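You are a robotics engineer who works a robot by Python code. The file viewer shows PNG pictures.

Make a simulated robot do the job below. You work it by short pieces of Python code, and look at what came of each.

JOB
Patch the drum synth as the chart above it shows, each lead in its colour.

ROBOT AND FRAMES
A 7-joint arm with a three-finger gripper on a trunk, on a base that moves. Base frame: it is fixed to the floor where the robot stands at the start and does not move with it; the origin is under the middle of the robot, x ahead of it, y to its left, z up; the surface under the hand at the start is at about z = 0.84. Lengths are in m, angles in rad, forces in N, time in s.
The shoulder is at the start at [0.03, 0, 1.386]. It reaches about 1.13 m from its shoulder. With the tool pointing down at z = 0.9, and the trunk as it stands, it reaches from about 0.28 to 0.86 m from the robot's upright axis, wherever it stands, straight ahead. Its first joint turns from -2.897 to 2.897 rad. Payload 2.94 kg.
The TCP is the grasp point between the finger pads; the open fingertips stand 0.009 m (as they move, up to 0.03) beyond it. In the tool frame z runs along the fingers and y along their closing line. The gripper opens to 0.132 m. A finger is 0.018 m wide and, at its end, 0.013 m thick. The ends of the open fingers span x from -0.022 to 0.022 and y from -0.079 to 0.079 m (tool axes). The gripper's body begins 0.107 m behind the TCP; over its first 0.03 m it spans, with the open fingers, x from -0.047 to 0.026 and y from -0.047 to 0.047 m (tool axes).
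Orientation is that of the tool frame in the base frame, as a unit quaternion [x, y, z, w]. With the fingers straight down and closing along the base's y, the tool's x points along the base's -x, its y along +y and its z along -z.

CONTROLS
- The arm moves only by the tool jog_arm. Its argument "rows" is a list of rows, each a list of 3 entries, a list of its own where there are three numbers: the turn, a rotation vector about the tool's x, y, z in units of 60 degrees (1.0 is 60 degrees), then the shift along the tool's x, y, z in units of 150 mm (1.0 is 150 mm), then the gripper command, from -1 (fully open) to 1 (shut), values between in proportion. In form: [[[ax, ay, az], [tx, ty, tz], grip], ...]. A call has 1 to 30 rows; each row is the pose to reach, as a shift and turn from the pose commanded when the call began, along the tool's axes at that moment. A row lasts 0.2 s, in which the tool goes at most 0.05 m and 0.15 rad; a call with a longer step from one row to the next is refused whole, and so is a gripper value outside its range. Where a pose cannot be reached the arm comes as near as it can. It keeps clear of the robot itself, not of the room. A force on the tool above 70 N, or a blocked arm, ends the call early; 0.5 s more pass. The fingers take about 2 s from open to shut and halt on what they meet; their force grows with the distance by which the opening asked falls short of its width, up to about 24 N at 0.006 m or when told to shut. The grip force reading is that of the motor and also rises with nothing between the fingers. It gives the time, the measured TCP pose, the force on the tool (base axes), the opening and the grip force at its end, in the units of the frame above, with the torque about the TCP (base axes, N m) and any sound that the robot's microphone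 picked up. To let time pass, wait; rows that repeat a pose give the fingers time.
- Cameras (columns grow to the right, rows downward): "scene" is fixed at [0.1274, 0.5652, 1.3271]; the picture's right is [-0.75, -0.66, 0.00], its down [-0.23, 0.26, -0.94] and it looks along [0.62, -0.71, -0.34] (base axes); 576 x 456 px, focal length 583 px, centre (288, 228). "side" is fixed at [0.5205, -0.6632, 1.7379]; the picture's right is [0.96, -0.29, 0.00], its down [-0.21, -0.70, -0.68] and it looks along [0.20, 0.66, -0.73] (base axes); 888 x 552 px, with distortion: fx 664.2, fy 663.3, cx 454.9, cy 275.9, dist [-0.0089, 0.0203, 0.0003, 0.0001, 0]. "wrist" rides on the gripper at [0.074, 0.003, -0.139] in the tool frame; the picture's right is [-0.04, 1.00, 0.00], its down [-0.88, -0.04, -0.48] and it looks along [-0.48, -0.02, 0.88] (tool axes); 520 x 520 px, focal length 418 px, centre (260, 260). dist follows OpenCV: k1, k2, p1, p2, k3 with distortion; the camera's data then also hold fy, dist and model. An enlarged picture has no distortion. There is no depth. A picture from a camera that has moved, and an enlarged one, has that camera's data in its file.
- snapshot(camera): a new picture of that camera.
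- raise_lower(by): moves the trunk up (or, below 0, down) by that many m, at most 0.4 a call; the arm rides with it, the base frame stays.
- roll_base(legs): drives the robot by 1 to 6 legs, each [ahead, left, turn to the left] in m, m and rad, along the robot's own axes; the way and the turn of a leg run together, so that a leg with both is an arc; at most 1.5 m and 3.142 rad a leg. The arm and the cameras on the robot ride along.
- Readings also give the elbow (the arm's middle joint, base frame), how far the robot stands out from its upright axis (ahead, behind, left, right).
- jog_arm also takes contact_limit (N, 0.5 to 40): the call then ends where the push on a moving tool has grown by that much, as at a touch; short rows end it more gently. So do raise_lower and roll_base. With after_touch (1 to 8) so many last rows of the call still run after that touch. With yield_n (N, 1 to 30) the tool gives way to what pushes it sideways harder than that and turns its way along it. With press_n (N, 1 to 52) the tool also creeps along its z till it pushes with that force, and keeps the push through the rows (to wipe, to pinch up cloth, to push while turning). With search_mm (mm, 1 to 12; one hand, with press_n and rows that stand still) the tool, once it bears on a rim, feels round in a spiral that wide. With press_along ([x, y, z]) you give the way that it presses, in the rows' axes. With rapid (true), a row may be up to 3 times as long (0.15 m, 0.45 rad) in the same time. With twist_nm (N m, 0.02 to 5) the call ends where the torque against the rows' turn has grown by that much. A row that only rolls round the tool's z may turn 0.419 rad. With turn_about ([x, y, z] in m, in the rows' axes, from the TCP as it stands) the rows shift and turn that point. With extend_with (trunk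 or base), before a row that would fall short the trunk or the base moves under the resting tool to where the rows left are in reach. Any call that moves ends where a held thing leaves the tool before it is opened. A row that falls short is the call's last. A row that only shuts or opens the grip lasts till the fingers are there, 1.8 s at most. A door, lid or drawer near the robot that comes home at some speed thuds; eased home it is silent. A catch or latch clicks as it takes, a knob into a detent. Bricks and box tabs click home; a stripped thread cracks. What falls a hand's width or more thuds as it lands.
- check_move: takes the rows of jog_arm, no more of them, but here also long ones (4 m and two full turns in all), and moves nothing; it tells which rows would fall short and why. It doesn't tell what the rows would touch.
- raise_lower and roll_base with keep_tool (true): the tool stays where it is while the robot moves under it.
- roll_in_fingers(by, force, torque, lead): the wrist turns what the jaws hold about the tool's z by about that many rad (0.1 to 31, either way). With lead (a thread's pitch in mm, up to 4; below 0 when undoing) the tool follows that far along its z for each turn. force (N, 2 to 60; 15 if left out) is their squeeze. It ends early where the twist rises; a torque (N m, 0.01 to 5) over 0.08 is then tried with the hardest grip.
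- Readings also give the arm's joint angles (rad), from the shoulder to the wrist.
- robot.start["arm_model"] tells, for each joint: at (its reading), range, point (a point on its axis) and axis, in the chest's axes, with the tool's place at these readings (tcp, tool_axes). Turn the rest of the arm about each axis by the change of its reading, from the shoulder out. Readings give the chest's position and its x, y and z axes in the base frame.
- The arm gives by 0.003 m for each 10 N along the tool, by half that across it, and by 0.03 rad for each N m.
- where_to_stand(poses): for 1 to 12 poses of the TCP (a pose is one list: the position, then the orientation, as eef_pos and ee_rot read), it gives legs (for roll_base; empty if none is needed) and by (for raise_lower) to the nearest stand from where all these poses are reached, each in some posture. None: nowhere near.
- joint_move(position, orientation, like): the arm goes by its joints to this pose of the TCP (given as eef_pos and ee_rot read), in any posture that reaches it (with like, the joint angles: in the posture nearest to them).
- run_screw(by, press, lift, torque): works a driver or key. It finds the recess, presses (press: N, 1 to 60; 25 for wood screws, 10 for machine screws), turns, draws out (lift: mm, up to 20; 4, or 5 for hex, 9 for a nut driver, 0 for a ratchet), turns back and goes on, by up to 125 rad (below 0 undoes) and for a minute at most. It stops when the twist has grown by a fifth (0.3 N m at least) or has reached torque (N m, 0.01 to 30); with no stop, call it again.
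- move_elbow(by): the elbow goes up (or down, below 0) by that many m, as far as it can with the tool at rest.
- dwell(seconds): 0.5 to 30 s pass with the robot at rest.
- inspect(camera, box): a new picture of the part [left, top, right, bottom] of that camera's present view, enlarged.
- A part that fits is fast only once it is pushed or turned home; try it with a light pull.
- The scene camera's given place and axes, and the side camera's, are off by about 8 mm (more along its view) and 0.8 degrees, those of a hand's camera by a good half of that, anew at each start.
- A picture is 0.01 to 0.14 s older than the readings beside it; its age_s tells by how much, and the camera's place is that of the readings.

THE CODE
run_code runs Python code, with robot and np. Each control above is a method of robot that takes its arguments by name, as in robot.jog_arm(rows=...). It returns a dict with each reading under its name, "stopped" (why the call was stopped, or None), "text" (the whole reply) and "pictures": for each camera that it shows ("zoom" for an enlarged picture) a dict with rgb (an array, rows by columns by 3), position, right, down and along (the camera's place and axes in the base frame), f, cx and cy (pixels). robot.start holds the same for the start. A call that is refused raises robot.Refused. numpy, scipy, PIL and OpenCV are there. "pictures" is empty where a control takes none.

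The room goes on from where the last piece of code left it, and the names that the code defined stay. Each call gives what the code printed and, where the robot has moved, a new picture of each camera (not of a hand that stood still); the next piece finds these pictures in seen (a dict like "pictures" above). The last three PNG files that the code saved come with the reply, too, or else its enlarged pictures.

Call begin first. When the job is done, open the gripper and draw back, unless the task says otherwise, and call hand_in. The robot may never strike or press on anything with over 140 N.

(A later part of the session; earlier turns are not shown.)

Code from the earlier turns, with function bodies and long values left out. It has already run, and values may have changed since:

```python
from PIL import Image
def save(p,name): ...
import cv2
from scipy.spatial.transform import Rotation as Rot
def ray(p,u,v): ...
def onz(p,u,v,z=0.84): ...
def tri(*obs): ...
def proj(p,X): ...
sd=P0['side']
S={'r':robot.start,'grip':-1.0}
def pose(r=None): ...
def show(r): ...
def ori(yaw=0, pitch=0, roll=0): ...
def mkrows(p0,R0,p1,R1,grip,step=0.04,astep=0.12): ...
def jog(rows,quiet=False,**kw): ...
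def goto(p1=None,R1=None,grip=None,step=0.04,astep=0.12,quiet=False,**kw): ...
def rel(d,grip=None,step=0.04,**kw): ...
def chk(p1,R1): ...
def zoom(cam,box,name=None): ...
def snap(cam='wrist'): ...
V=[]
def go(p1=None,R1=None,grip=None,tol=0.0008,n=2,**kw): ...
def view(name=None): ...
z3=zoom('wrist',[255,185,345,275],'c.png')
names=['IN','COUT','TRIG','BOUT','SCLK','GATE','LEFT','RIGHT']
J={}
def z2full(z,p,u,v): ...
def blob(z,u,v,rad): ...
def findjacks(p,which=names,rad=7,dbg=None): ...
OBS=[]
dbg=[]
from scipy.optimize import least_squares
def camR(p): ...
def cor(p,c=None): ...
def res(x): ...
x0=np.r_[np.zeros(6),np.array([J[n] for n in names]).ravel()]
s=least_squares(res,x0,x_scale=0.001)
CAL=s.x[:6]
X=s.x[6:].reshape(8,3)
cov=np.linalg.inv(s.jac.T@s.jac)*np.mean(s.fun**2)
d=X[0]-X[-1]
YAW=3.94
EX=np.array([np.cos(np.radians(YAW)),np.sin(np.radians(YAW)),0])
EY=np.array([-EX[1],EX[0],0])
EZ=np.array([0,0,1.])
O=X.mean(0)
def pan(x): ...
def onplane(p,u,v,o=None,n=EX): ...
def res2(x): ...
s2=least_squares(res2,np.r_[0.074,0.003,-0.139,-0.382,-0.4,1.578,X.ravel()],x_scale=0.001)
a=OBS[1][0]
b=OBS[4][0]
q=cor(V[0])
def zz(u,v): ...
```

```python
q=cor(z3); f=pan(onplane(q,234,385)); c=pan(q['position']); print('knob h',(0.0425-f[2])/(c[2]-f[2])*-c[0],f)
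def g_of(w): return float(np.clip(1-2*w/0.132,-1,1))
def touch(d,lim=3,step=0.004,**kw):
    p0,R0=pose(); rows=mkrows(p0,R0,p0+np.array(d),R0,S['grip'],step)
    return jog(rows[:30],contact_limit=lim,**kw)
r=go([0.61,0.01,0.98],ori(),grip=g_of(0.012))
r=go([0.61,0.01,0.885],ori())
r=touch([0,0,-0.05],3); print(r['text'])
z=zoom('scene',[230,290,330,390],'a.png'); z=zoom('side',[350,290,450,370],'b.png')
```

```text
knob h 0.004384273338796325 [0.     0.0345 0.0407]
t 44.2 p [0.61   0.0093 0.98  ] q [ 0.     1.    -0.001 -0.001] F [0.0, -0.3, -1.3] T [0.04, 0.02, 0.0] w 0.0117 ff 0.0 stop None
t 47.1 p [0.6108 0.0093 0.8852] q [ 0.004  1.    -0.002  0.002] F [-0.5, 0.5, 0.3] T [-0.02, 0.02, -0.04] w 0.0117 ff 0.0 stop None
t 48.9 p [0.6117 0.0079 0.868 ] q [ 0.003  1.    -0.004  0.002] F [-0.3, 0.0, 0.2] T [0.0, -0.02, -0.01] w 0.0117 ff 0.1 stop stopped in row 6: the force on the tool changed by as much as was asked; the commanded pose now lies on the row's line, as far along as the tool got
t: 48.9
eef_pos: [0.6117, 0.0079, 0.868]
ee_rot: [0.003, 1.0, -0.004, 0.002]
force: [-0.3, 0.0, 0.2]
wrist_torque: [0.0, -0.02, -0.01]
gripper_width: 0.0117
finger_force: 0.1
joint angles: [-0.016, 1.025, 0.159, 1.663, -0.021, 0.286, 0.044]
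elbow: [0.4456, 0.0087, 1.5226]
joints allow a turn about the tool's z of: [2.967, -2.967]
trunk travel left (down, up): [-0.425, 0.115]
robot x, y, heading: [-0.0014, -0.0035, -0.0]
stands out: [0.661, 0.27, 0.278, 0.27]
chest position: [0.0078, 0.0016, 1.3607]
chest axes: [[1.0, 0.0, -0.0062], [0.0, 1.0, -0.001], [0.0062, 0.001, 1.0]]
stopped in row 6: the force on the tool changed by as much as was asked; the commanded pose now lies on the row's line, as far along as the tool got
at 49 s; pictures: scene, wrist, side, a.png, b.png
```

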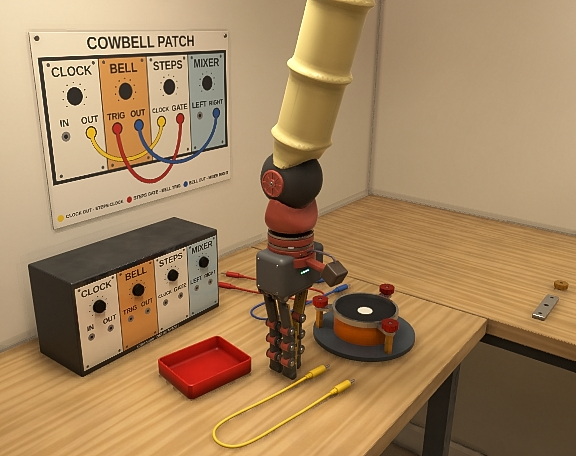

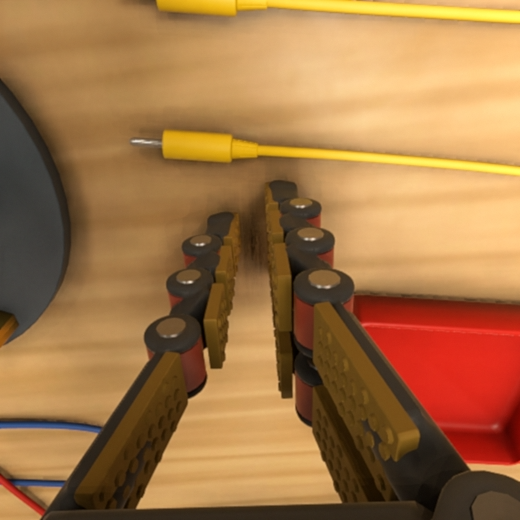

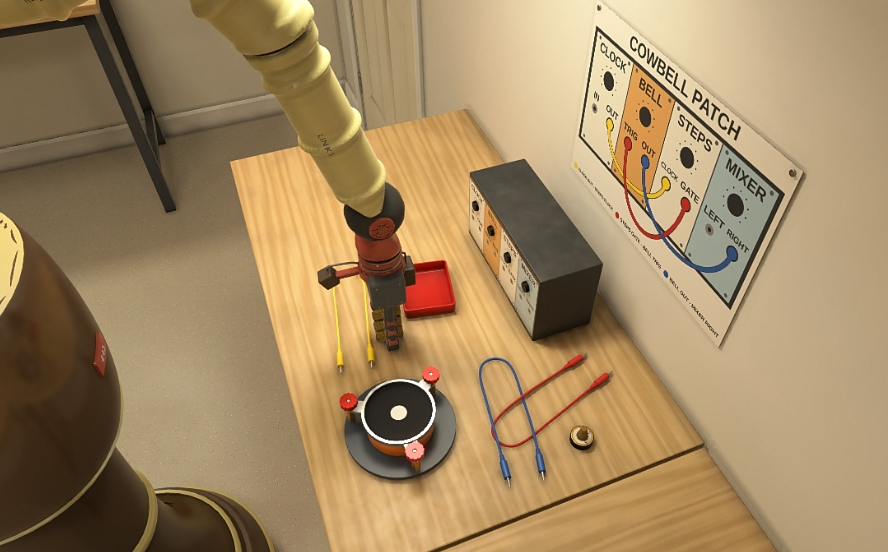

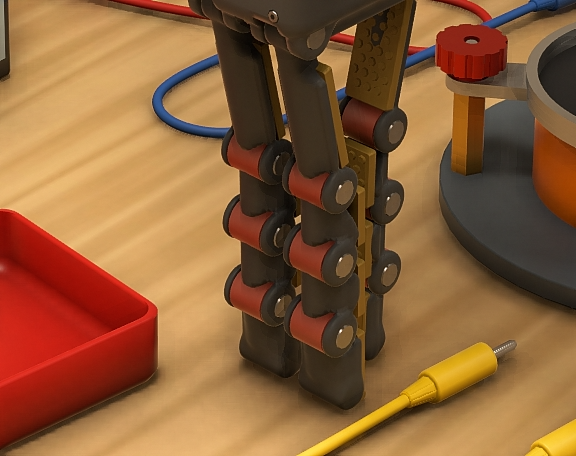

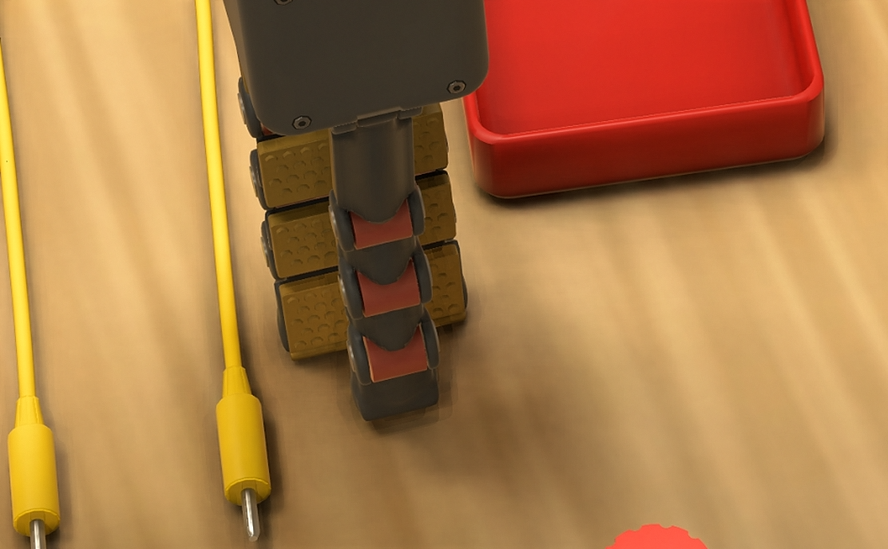

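```python
for i in range(4):
    p0,R0=pose()
    r=jog([[[0,0,0],[0,0,0.0007/0.15],S['grip']]]*4)
    if abs(r['force'][2])>4: break
vt=view(); save(vt,'c.png')
r=rel([0,0,0.04])
z=zoom('side',[485,235,565,315],'a.png'); zs=z
z=zoom('scene',[110,255,206,331],'b.png'); zc=z
```

```text
t 49.7 p [0.6096 0.0089 0.8686] q [ 0.003  1.    -0.004  0.002] F [0.5, -0.4, 1.9] T [0.04, 0.03, 0.03] w 0.0117 ff 0.1 stop None
t 50.6 p [0.6096 0.009  0.8684] q [ 0.004  1.    -0.002  0.   ] F [-0.4, -0.2, 4.2] T [0.07, 0.03, 0.01] w 0.0117 ff 0.0 stop None
t 52.0 p [0.6094 0.0091 0.9069] q [ 0.003  1.    -0.003  0.001] F [0.6, -0.3, 0.1] T [-0.01, 0.0, 0.02] w 0.0117 ff 0.0 stop None
at 52 s; pictures: scene, wrist, side, c.png, a.png, b.png
```

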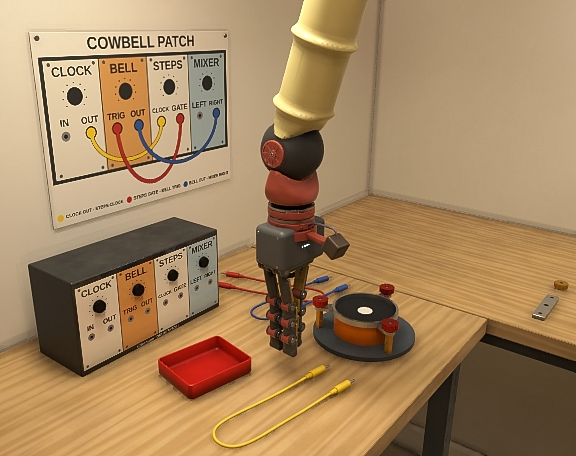

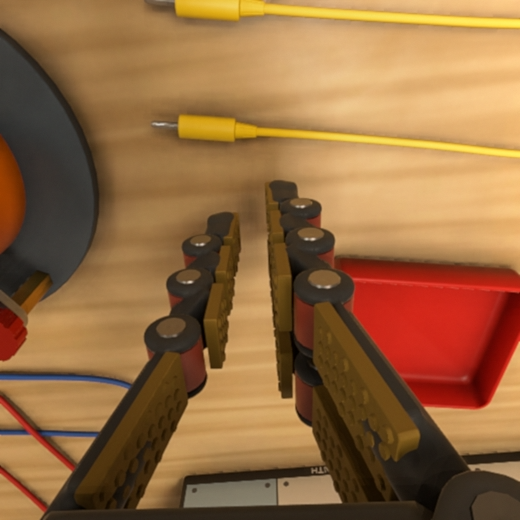

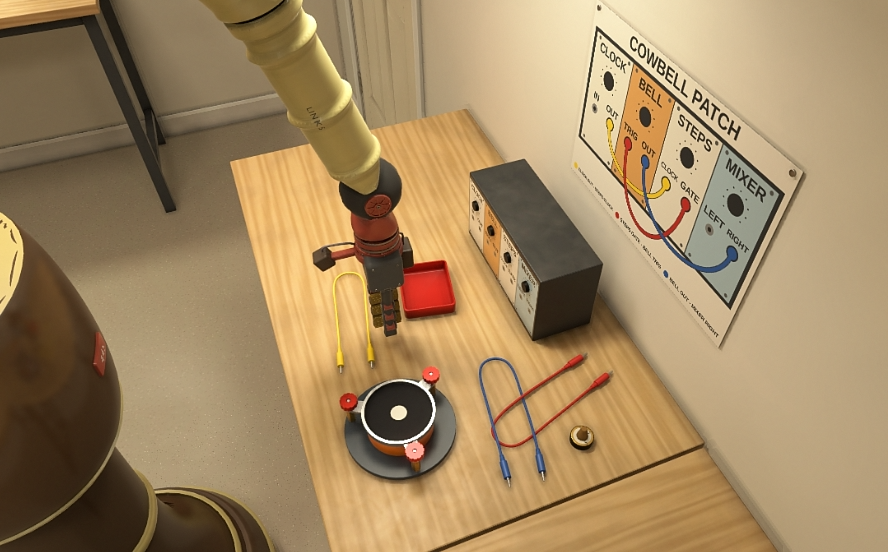

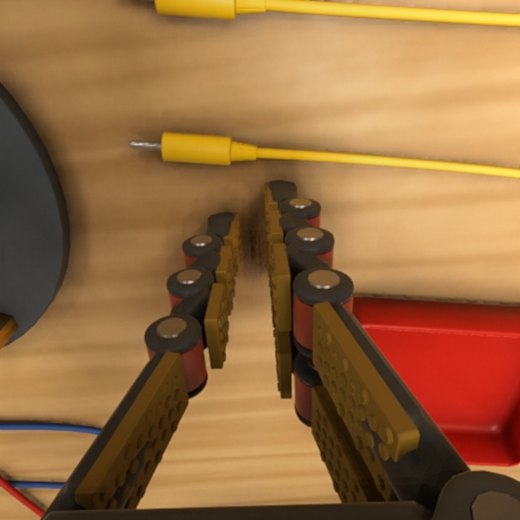

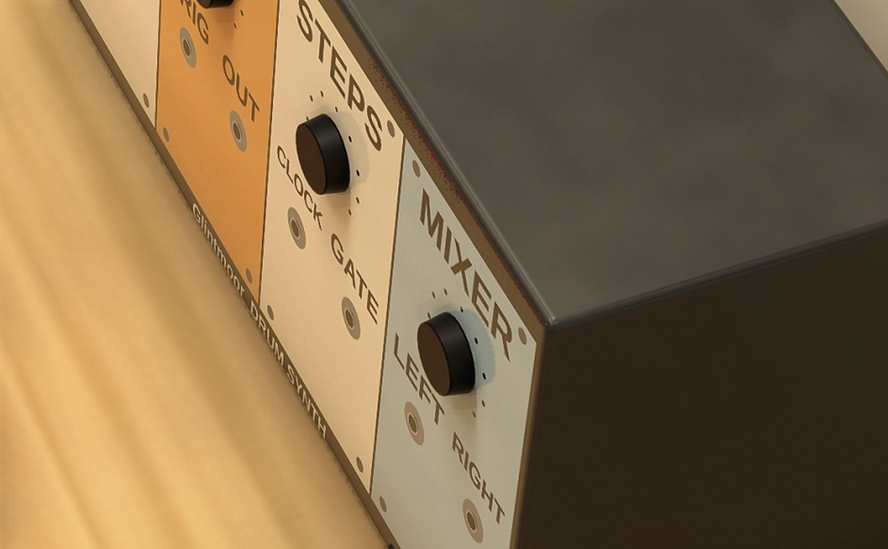

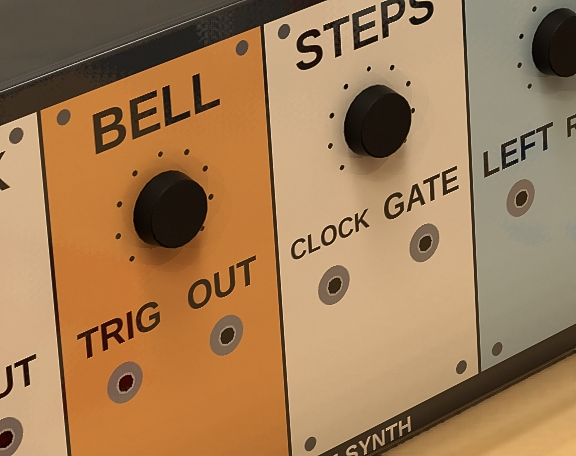

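```python
r=robot.snapshot(camera='wrist'); print(r.keys())
zf=zoom('wrist',[200,165,310,275],'a.png')
# joint fit with rigid, level panel and per-view pose noise
def layout(a,m): return np.array([1.5*m+a,1.5*m-a,0.5*m+a,0.5*m-a,-0.5*m+a,-0.5*m-a,-1.5*m+a,-1.5*m-a])
def jacks(x):
    yw=x[3]; ey=np.array([-np.sin(yw),np.cos(yw),0]); return x[:3]+layout(x[4],x[5])[:,None]*ey
def res3(x):
    c=x[:6]; Xx=jacks(x[6:12]); out=[]
    for i,(p,o) in enumerate(OBS):
        e=x[12+6*i:18+6*i]
        q=cor(p,c+e)
        for n,uv in o.items(): out+=list((proj(q,Xx[names.index(n)])-uv)/0.1)
        out+=list(e[:3]/0.0006)+list(e[3:]/0.002)
    out+=list(c[:3]/0.004)+list(c[3:6]/0.007)
    return np.array(out)
s3=least_squares(res3,np.r_[CAL,O,np.radians(YAW),0.0164,0.0696,np.zeros(6*len(OBS))],x_scale=0.001)
print(s3.x[:12],np.sqrt(np.mean(s3.fun**2)),np.degrees(s3.x[9])); print(np.sqrt(np.diag(np.linalg.inv(s3.jac.T@s3.jac)))[:12]); print(s3.x[12:].reshape(-1,6))
```

```text
dict_keys(['stopped', 'text', 'taken', 'pictures'])
[ 0.0037 -0.0027 -0.0021 -0.0047 -0.0017  0.0034  0.8257  0.0834  0.8986
  0.0723  0.0164  0.0694] 0.3827370777956355 4.140782419604514
[0.0011 0.0009 0.002  0.0024 0.0022 0.0026 0.0009 0.0008 0.0011 0.0033
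 0.0001 0.0004]
[[ 0.0002 -0.0002 -0.0001  0.0009 -0.0003  0.0008]
 [ 0.0009  0.     -0.0006 -0.0007  0.0019 -0.0011]
 [-0.0001  0.0001 -0.0004 -0.001  -0.0004  0.0006]
 [-0.0002  0.0001  0.      0.0001 -0.0003  0.0003]
 [-0.0005 -0.0007 -0.0004  0.0018 -0.0003 -0.0018]
 [ 0.0001  0.0007  0.0009 -0.0022 -0.      0.0008]
 [-0.0003 -0.0001  0.0005  0.0009 -0.0008  0.0008]]
at 52 s; pictures: a.png
```

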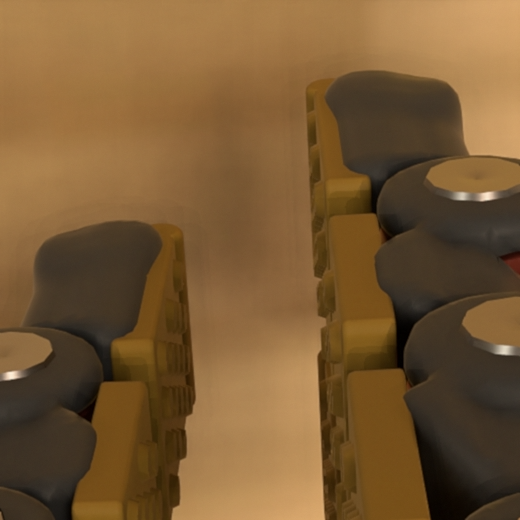

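```python
CAL=s3.x[:6].copy(); PX=s3.x[6:12].copy(); X=jacks(PX)
for n,x in zip(names,X): J[n]=x.copy()
YAW=np.degrees(PX[3]); O=PX[:3].copy()
EX=np.array([np.cos(PX[3]),np.sin(PX[3]),0]); EY=np.array([-EX[1],EX[0],0])
# nominal mount, averaged
MP=np.array([0.074,0.003,-0.139]); MR=Rot.concatenate([Rot.from_quat(p['tq']).inv()*camR(p) for p,o in OBS]).mean()
def intool(p):
    M=MR.as_matrix(); q=dict(p); q['position']=MP; q['right'],q['down'],q['along']=M.T; return cor(q)
q=intool(zf); print(q['position'])
for uv in [(308,82),(181,226),(380,70),(120,220),(462,100),(36,255)]: print(uv,onz(q,*uv,0.028))
def plugpose(p,tip,tail,z=0.8457):
    q=cor(p); a=onz(q,*tip,z); b=onz(q,*tail,z); d=a-b; L=np.linalg.norm(d); d/=L
    return a,d,np.degrees(np.arctan2(d[1],d[0])),L
print(plugpose(vt,(162,147),(231,151)))
a,d,yw,L=plugpose(vt,(162,147),(231,151))
TH=4.0
def grasp_tcp(a,d,s=0.029,th=TH):
    # TCP (xy) such that the tool's z axis crosses the plug axis s behind the shoulder
    R=ori(yaw=np.degrees(np.arctan2(d[1],d[0])),pitch=th)
    P=a-d*s; zt=0.869+0.022*np.sin(np.radians(th))+0.0006
    zax=R.apply([0,0,1]); k=(P[2]-zt)/zax[2]
    return P-k*zax,R
gp,gR=grasp_tcp(a,d); print(gp)
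r=go([0.60,0.02,0.96],ori())
r=go(gp+[0,0,0.06],gR,grip=g_of(0.026)); print(r['joint angles'])
r=go(gp+[0,0,0.02],gR)
v=view(); z=zoom('wrist',[180,170,340,330],'a.png')
```

```text
[ 0.0772  0.0069 -0.1396]
(308, 82) [0.0222 0.0063 0.028 ]
(181, 226) [ 0.0092 -0.0059  0.028 ]
(380, 70) [0.023  0.0126 0.028 ]
(120, 220) [ 0.01   -0.0114  0.028 ]
(462, 100) [0.0199 0.0197 0.028 ]
(36, 255) [ 0.007  -0.0194  0.028 ]
(array([ 0.5701, -0.0237,  0.8457]), array([-0.1083, -0.9941,  0.    ]), np.float64(-96.21602005775502), np.float64(0.026715535959178447))
[0.5734 0.0069 0.8711]
t 55.7 p [0.6002 0.0187 0.9597] q [ 0.003  1.    -0.001 -0.001] F [0.0, 0.2, 1.0] T [0.01, 0.04, -0.02] w 0.0118 ff 0.1 stop None
t 60.5 p [0.5736 0.0073 0.9314] q [ 0.744  0.667 -0.022  0.021] F [0.0, 0.0, 0.6] T [0.01, 0.0, -0.02] w 0.0261 ff 0.1 stop None
[-0.044, 0.805, 0.278, 1.761, -0.208, 0.305, 1.925]
t 61.6 p [0.5731 0.0063 0.891 ] q [ 0.744  0.667 -0.028  0.023] F [-0.5, -0.2, 0.4] T [0.01, 0.04, -0.01] w 0.0257 ff 0.0 stop None
at 62 s; pictures: scene, wrist, side, a.png
```

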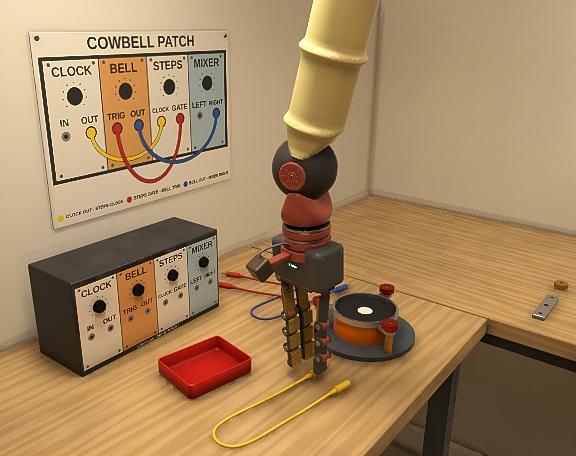

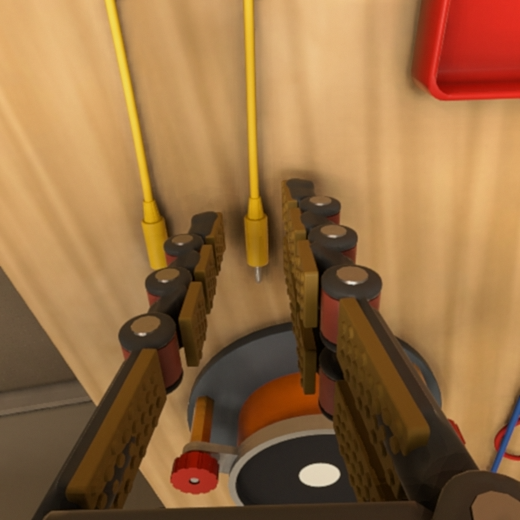

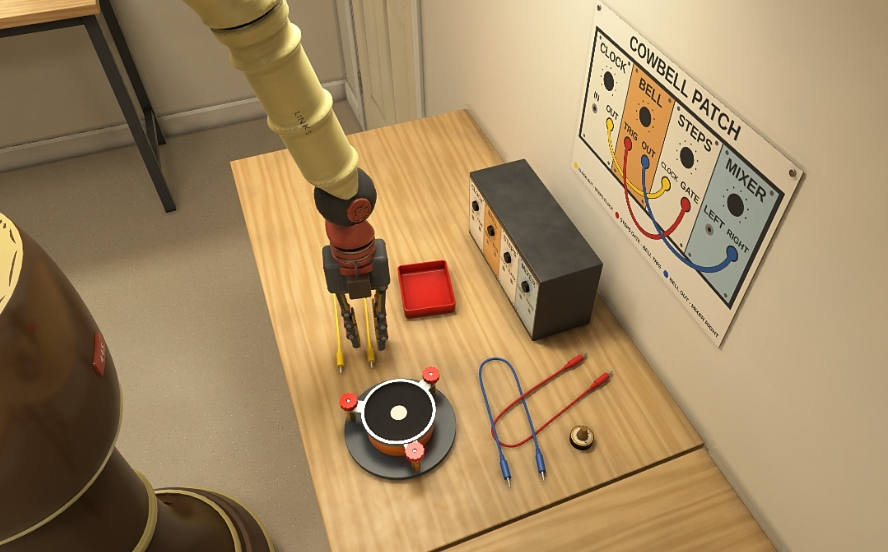

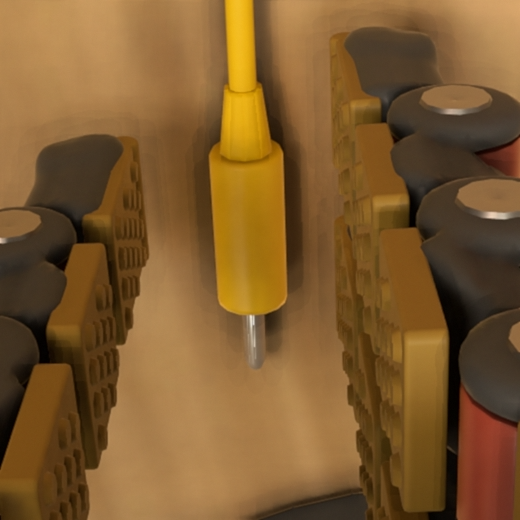

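```python
print(plugpose(z,(253,301),(246,155)))
r=go(gp+[0,0,0.004],gR)
r=goto(gp,gR,step=0.002,contact_limit=4)
r=jog([[[0,0,0],[0,0,0],S['grip']]]*3)
z=zoom('wrist',[195,195,325,325],'a.png')
def drawtool(z,pts,name):
    q=intool(z); im=np.asarray(z['rgb']).copy()
    for P in pts:
        u,v=proj(q,P); cv2.drawMarker(im,(int(u),int(v)),(0,255,0),0,10,1)
    Image.fromarray(im).save(name)
drawtool(z,[[x,y,0.0245] for x in (-0.022,-0.009,-0.004,0.004) for y in (-0.0057,0.0057)],'a.png')
```

```text
(array([ 0.5713, -0.0223,  0.8457]), array([-0.1203, -0.9927,  0.    ]), np.float64(-96.9120638291083), np.float64(0.025597138949856085))
t 64.1 p [0.5755 0.0073 0.8761] q [ 0.745  0.666 -0.027  0.025] F [0.6, 0.0, -0.4] T [0.03, -0.03, -0.04] w 0.0257 ff 0.2 stop None
t 65.1 p [0.5703 0.0072 0.871 ] q [ 0.743  0.669 -0.027  0.024] F [0.4, 0.7, 1.4] T [-0.02, -0.07, -0.02] w 0.026 ff 0.1 stop None
t 65.8 p [0.5698 0.0072 0.8711] q [ 0.743  0.668 -0.027  0.024] F [0.3, 0.2, 0.2] T [0.0, 0.01, -0.02] w 0.026 ff 0.0 stop None
at 66 s; pictures: scene, wrist, side, a.png
```

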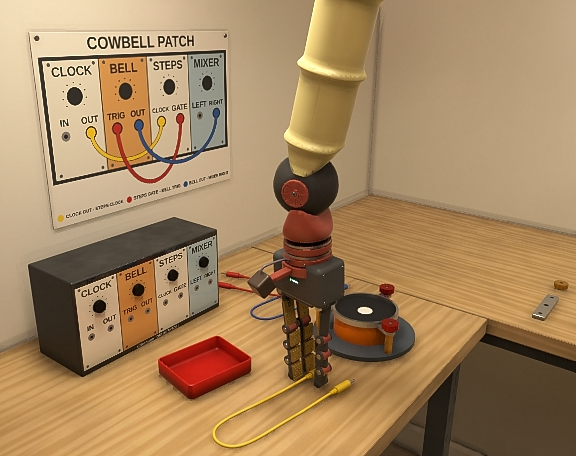

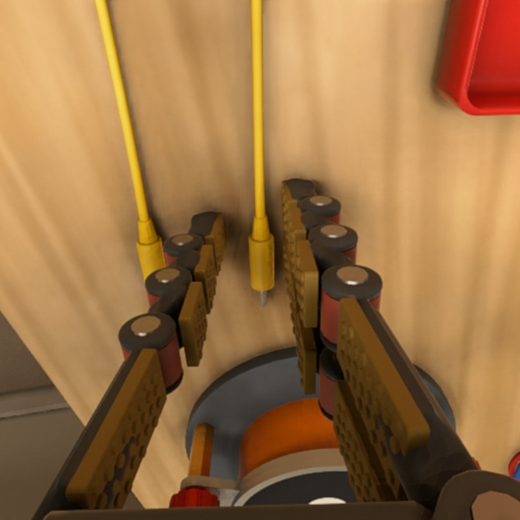

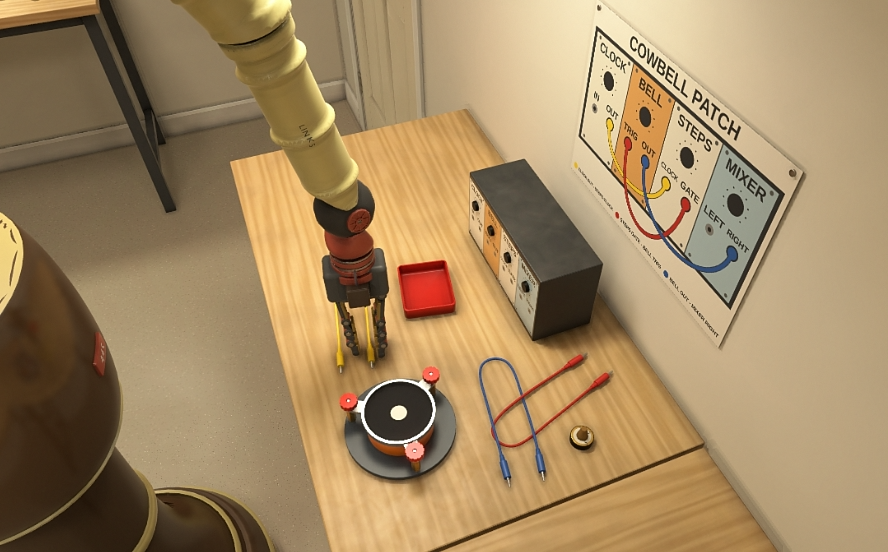

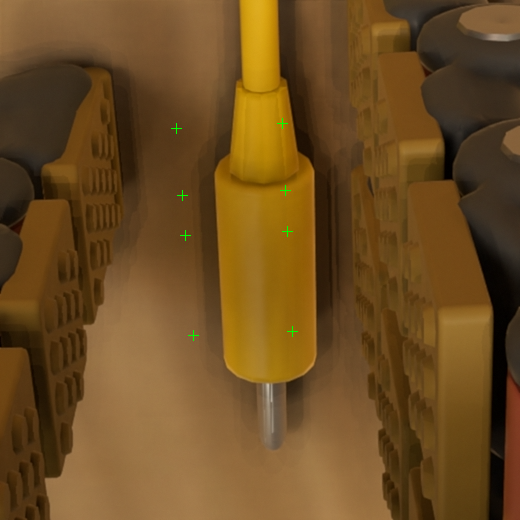

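```python
def tmove(d=(0,0,0),rv=(0,0,0),grip=None,n=1,hold=2,**kw):
    # relative move in tool axes (m, rad) from the commanded pose
    g=S['grip'] if grip is None else grip
    d=np.array(d,float);rv=np.array(rv,float)
    n=max(n,int(np.ceil(np.linalg.norm(d)/0.04)),int(np.ceil(np.linalg.norm(rv)/0.12)))
    rows=[[rv*i/n/np.radians(60),d*i/n/0.15,g] for i in range(1,n+1)]
    rows+=[rows[-1]]*hold
    return jog(rows,**kw)
def wmove(d=(0,0,0),rv=(0,0,0),**kw):
    p,R=pose(); return tmove(R.inv().apply(np.array(d,float)),R.inv().apply(np.array(rv,float)),**kw)
r=tmove([0,0.003,0])
z=zoom('wrist',[195,195,325,325]); drawtool(z,[[x,y,0.0245] for x in (-0.022,-0.009,-0.004,0.004) for y in (-0.0057,0.0057)],'a.png')
r=tmove(grip=g_of(0.015),hold=2)
r=tmove(grip=1,hold=4)
z=zoom('wrist',[195,195,325,325]); drawtool(z,[[x,y,0.0245] for x in (-0.022,-0.009,-0.004,0.004) for y in (-0.0057,0.0057)],'b.png')
r=wmove([0,0,0.03],n=3)
z=zoom('wrist',[195,195,325,325]); drawtool(z,[[x,y,0.0245] for x in (-0.022,-0.009,-0.004,0.004) for y in (-0.0057,0.0057)],'c.png')
```

```text
t 66.6 p [0.5735 0.0068 0.8704] q [ 0.743  0.669 -0.028  0.025] F [1.0, 0.6, 1.1] T [0.02, 0.01, -0.01] w 0.0256 ff 0.2 stop None
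t 67.7 p [0.5737 0.007  0.8708] q [ 0.743  0.669 -0.024  0.024] F [0.0, -0.6, -0.3] T [-0.02, 0.0, 0.0] w 0.015 ff 0.0 stop None
t 69.5 p [0.5737 0.0067 0.8706] q [ 0.742  0.669 -0.025  0.025] F [-0.3, 0.8, 0.1] T [-0.02, -0.01, -0.01] w 0.0108 ff 24.3 stop None
t 71.0 p [0.5749 0.0057 0.9017] q [ 0.742  0.67  -0.026  0.025] F [0.5, -0.9, 0.1] T [-0.01, 0.0, 0.01] w 0.0108 ff 23.6 stop None
at 71 s; pictures: scene, wrist, side, a.png, b.png, c.png
```

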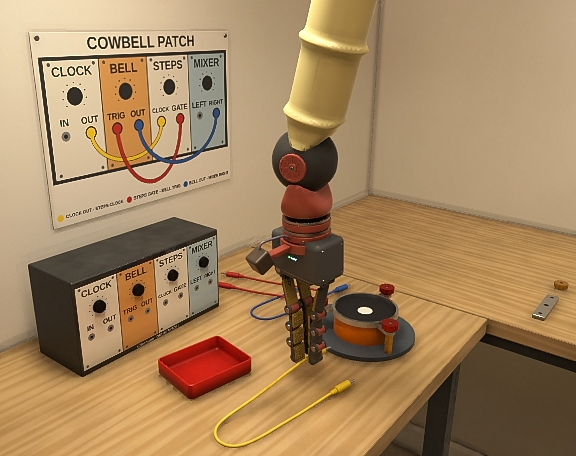

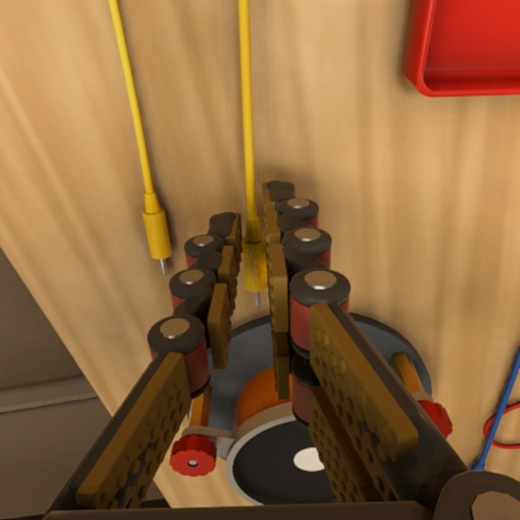

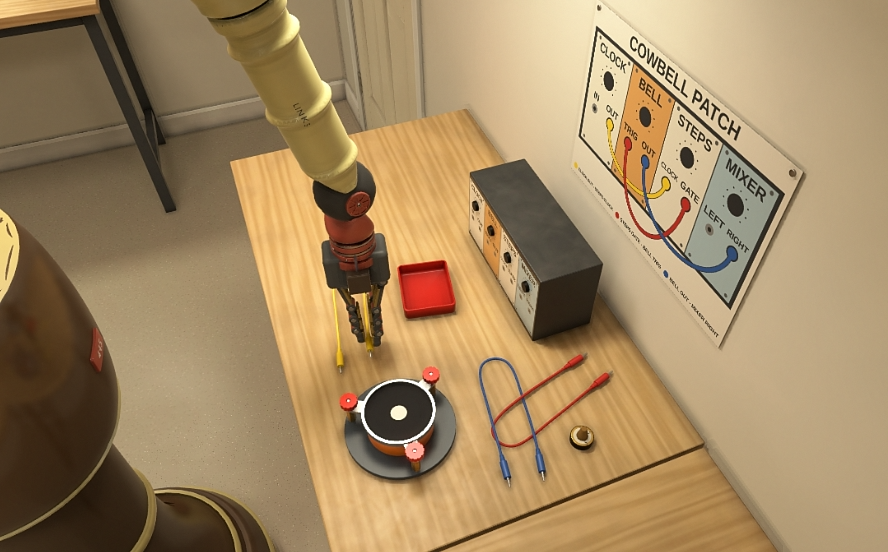

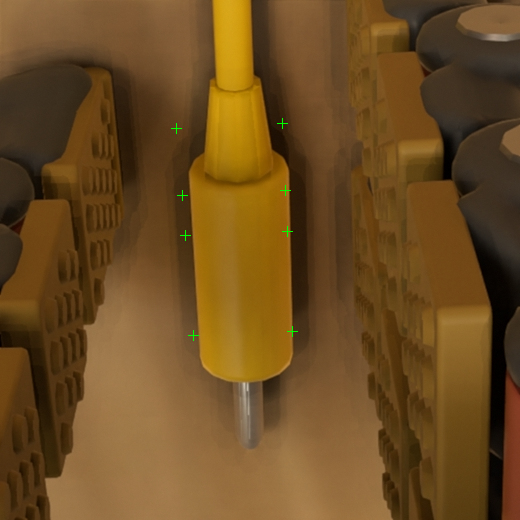

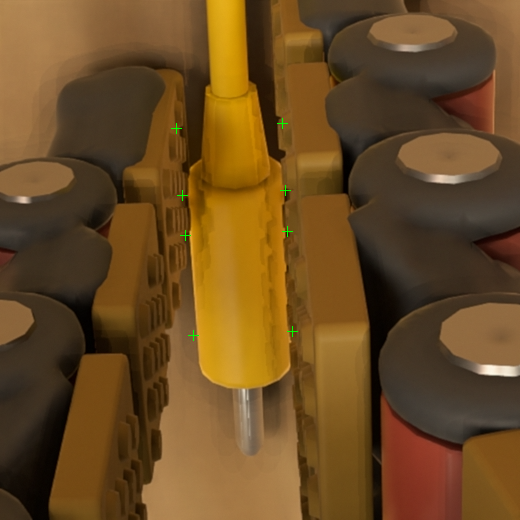

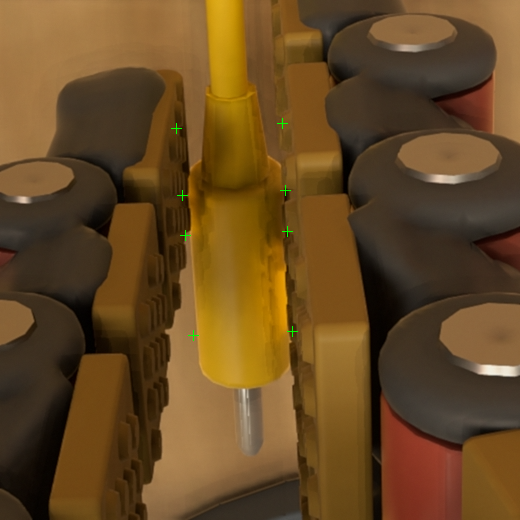

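```python
def plug_in_tool(z,tip,sh,rear,z0=0.0243,th=TH):
    q=intool(z); n=np.array([np.sin(np.radians(th)),0,np.cos(np.radians(th))]); o=np.array([0,0,z0])
    return [onplane(q,*uv,o=o,n=n) for uv in (tip,sh,rear)]
T_,S_,R_=plug_in_tool(z,(250,452),(245,369),(236,177)); print(T_,S_,R_)
TIP=T_.copy()
RI=ori(yaw=YAW,pitch=TH)
def tcp_for(jack,gap,R=None,tip=None):
    R=RI if R is None else R; tip=TIP if tip is None else tip
    return J[jack]-EX*gap-R.apply(tip)
print(tcp_for('COUT',0.0))
r=goto([0.575,0.02,0.99],gR,step=0.025)
r=goto([0.65,0.11,1.0],ori(yaw=-30,pitch=TH),step=0.025,astep=0.1)
r=goto([0.72,0.16,0.99],RI,step=0.025,astep=0.1); print(r['joint angles'],r['elbow'])
```

```text
[-0.0404 -0.0001  0.0271] [-0.0279 -0.0001  0.0263] [-0.002   0.0003  0.0244]
[0.7773 0.1681 0.9228]
t 72.3 p [0.5748 0.022  0.9888] q [ 0.746  0.665 -0.026  0.021] F [0.3, -0.1, 0.5] T [0.01, 0.02, -0.01] w 0.0108 ff 24.0 stop None
t 75.3 p [0.6498 0.1093 1.0008] q [ 0.258  0.966 -0.007  0.034] F [0.2, 0.3, 0.4] T [-0.01, 0.04, -0.01] w 0.0108 ff 23.7 stop None
t 77.1 p [0.7179 0.1597 0.9893] q [-0.036  0.999  0.001  0.036] F [0.7, -0.6, -0.4] T [0.03, -0.01, -0.01] w 0.0108 ff 24.3 stop None
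[-0.232, 0.949, 0.141, 1.407, -0.021, 0.567, 0.175] [0.4185, 0.0908, 1.5677]
at 77 s; pictures: scene, wrist, side
```

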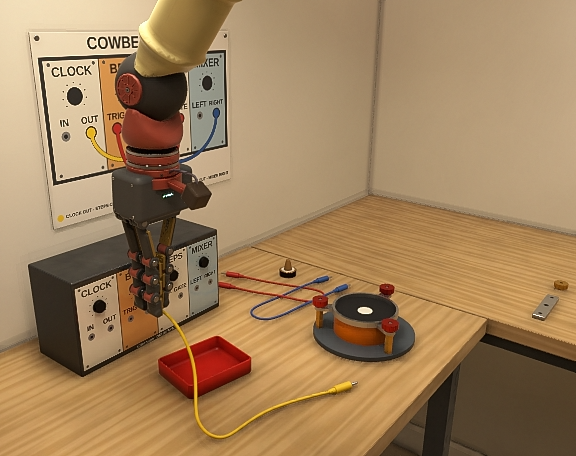

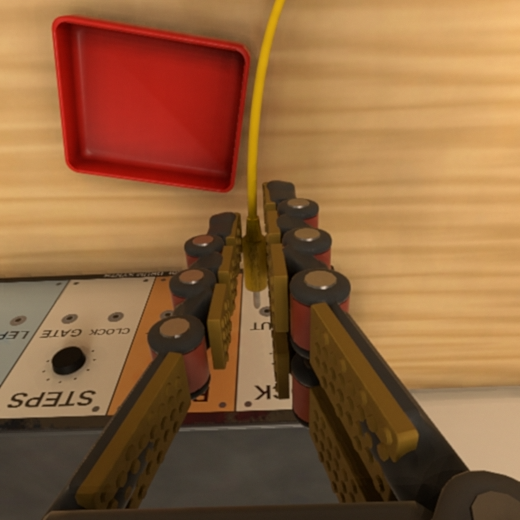

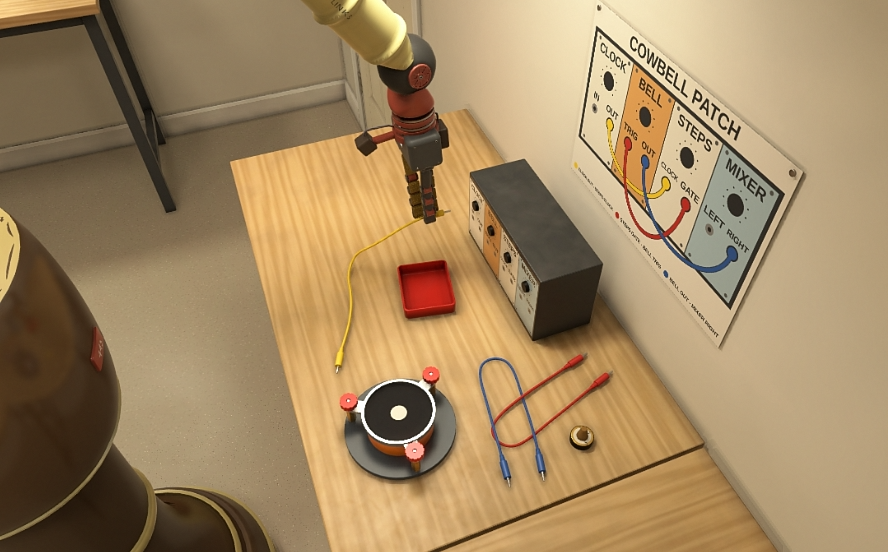

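```python
r=go(tcp_for('COUT',0.03),RI,step=0.02)
r=goto(tcp_for('COUT',0.008),RI,step=0.005,contact_limit=3)
r=tmove(hold=3)
def jackviews(jack,side=True):
    w=view(); u,v=proj(cor(w),J[jack])
    zw=zoom('wrist',[u-43,v-55,u+44,v+32],'a.png')
    u,v=proj(sd,J[jack]); zs=zoom('side',[u-60,v-40,u+50,v+28],'b.png')
    return w,zw,zs
w,zw,zs=jackviews('COUT')
print(proj(cor(zw),J['COUT']),proj(intool(zw),TIP))
```

```text
t 81.8 p [0.7475 0.1663 0.9228] q [-0.036  0.999  0.001  0.035] F [0.2, 0.7, -0.1] T [0.03, 0.0, 0.01] w 0.0108 ff 23.6 stop None
t 83.3 p [0.7704 0.1689 0.9224] q [-0.037  0.999  0.     0.033] F [0.1, 0.4, -0.4] T [0.0, -0.02, 0.0] w 0.0108 ff 23.8 stop None
t 84.2 p [0.7701 0.1691 0.9224] q [-0.037  0.999  0.001  0.034] F [-0.8, 0.4, 0.0] T [-0.02, -0.02, 0.0] w 0.0108 ff 24.0 stop None
[257.994  330.9952] [277.9568 269.009 ]
at 85 s; pictures: scene, wrist, side, a.png, b.png
```

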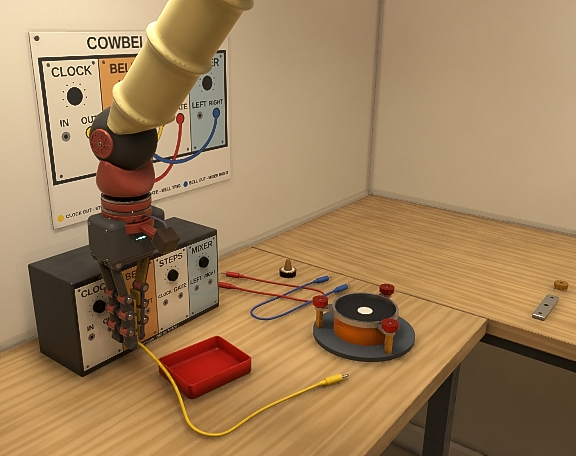

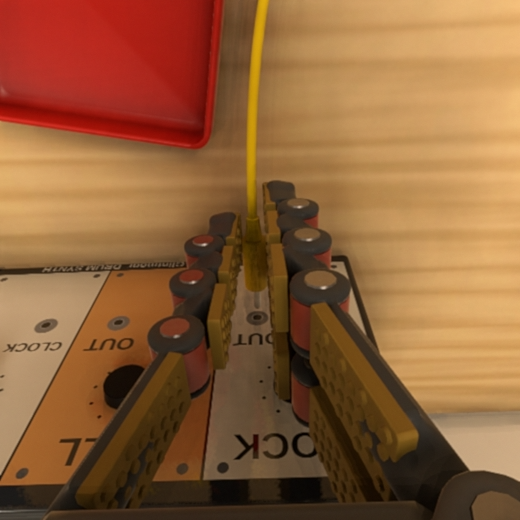

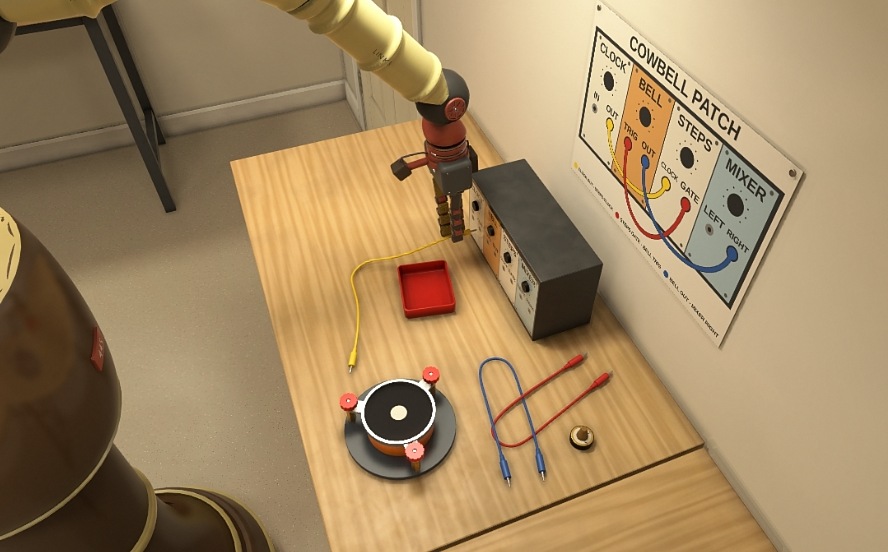

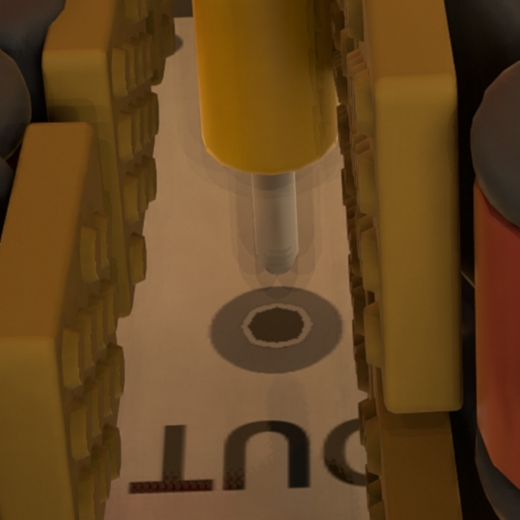

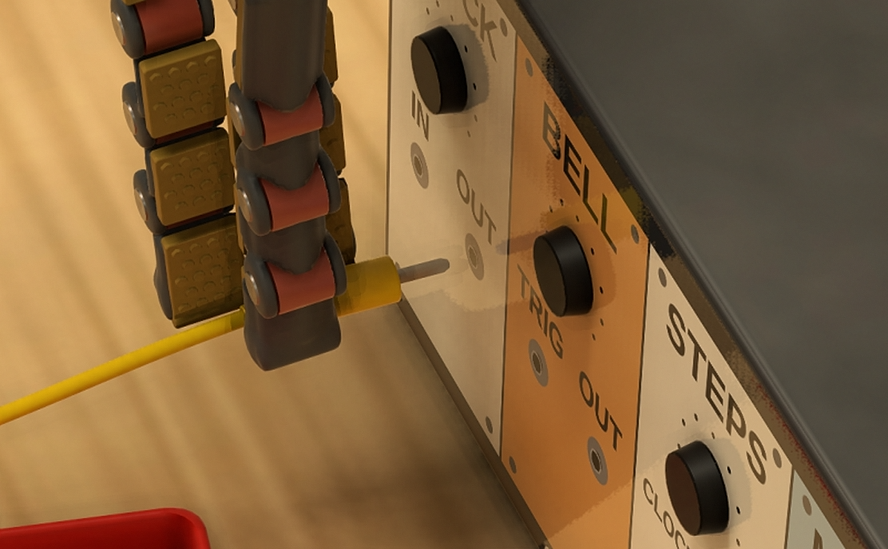

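```python
def offs(jack,zw,wj,wt,zs,sj,st):
    P=J[jack]; qw=cor(zw)
    def f(d):
        D=d[0]*EX+d[1]*EY+d[2]*EZ
        return np.r_[(proj(qw,P+D)-proj(qw,P)-(np.array(wt)-wj))/3,proj(zs,P+D)-proj(zs,P)-(np.array(st)-sj)]
    s=least_squares(f,np.zeros(3),x_scale=0.001); print('tip - jack (in, left, up) mm',s.x*1000,'res',s.fun); return s.x
d=offs('COUT',zw,(277,326),(277,254),zs,(474,257),(443,266))
def big(z,c,h,name,k=4):
    im=Image.fromarray(np.asarray(z['rgb'])).crop((c[0]-h,c[1]-h,c[0]+h,c[1]+h)).resize((2*h*k,2*h*k),Image.BICUBIC); im.save(name)
big(zs,(440,265),70,'a.png',5)
```

```text
tip - jack (in, left, up) mm [-7.3667  0.3398 -0.4931] res [-0.1983 -0.5834  0.3493 -0.4582]
at 85 s; pictures: a.png
```

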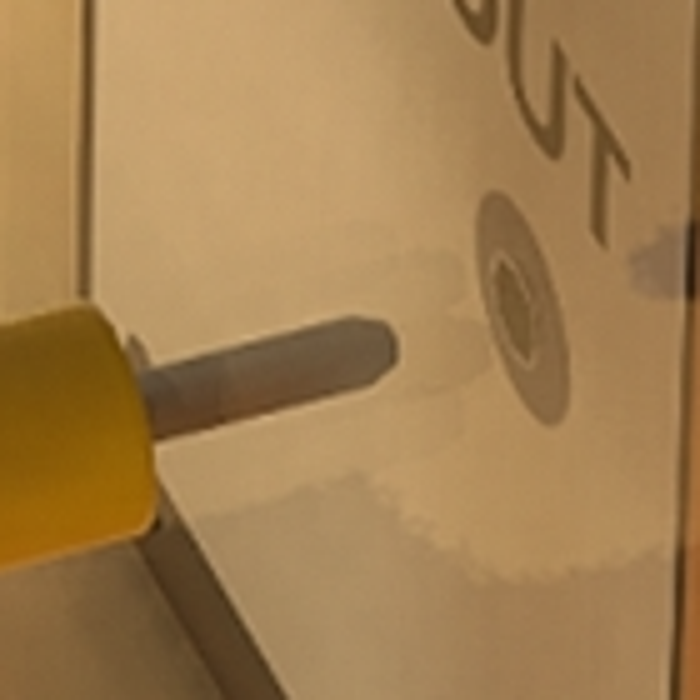

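```python
def pmove(i=0,l=0,u=0,**kw): return wmove((i*EX+l*EY+u*EZ)/1000,**kw)
r=pmove(4.0,-0.3,0.5,n=3,hold=3)
w,zw,zs=jackviews('COUT')
big(zs,(450,262),70,'b.png',5)
```

```text
t 88.8 p [0.7748 0.1673 0.9237] q [-0.037  0.999  0.001  0.034] F [0.0, 0.5, -0.6] T [0.04, 0.0, 0.02] w 0.0108 ff 23.6 stop None
at 89 s; pictures: scene, wrist, side, a.png, b.png
```

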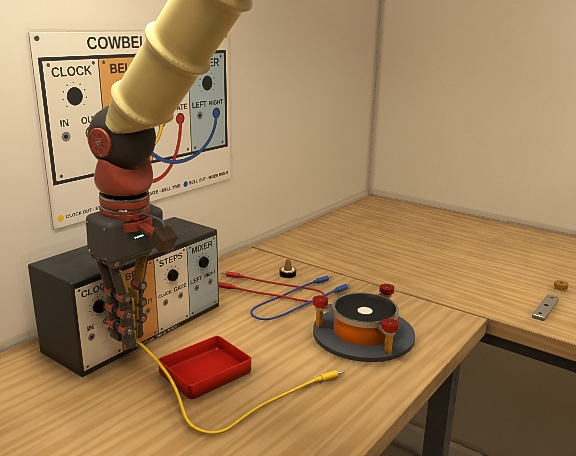

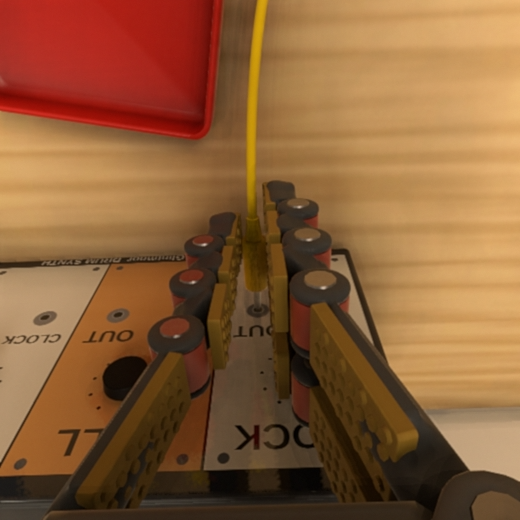

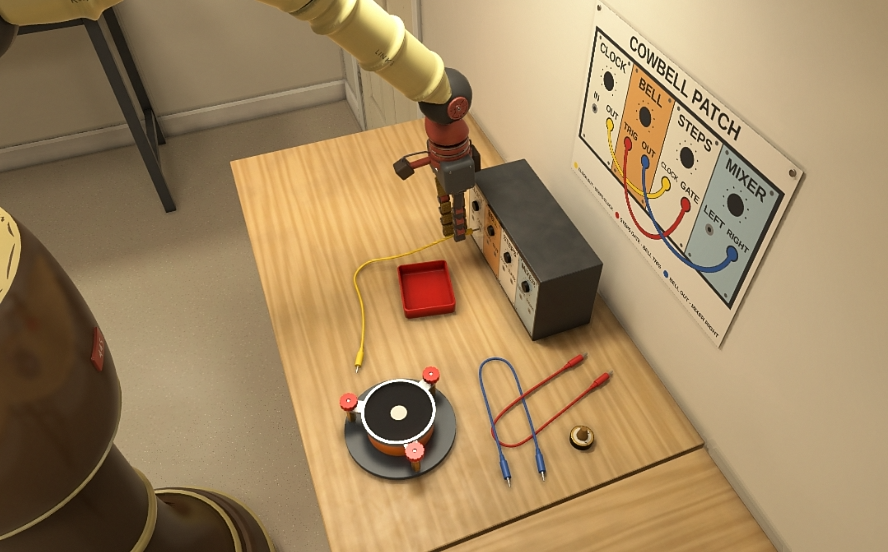

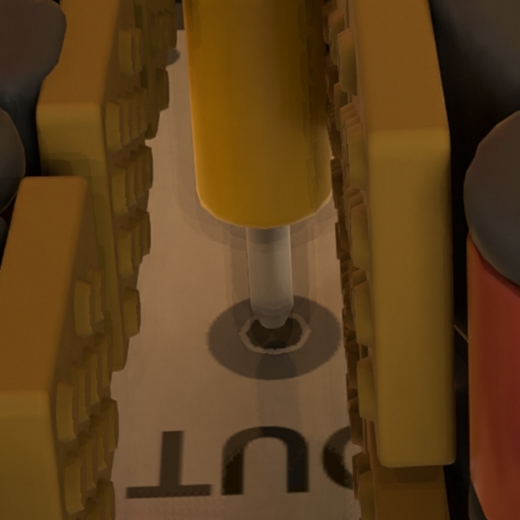

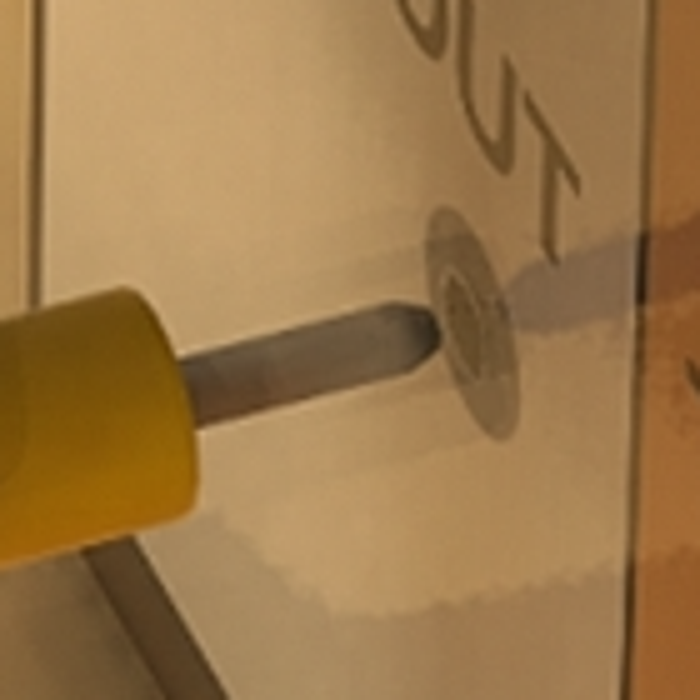

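```python
r=pmove(8,0.1,0,n=8,hold=3,contact_limit=7)
w,zw,zs=jackviews('COUT')
```

```text
t 94.6 p [0.7811 0.1679 0.9234] q [-0.037  0.999  0.     0.031] F [-5.5, 0.1, 0.6] T [0.01, 0.1, 0.01] w 0.0108 ff 24.0 stop None
at 95 s; pictures: scene, wrist, side, a.png, b.png
```

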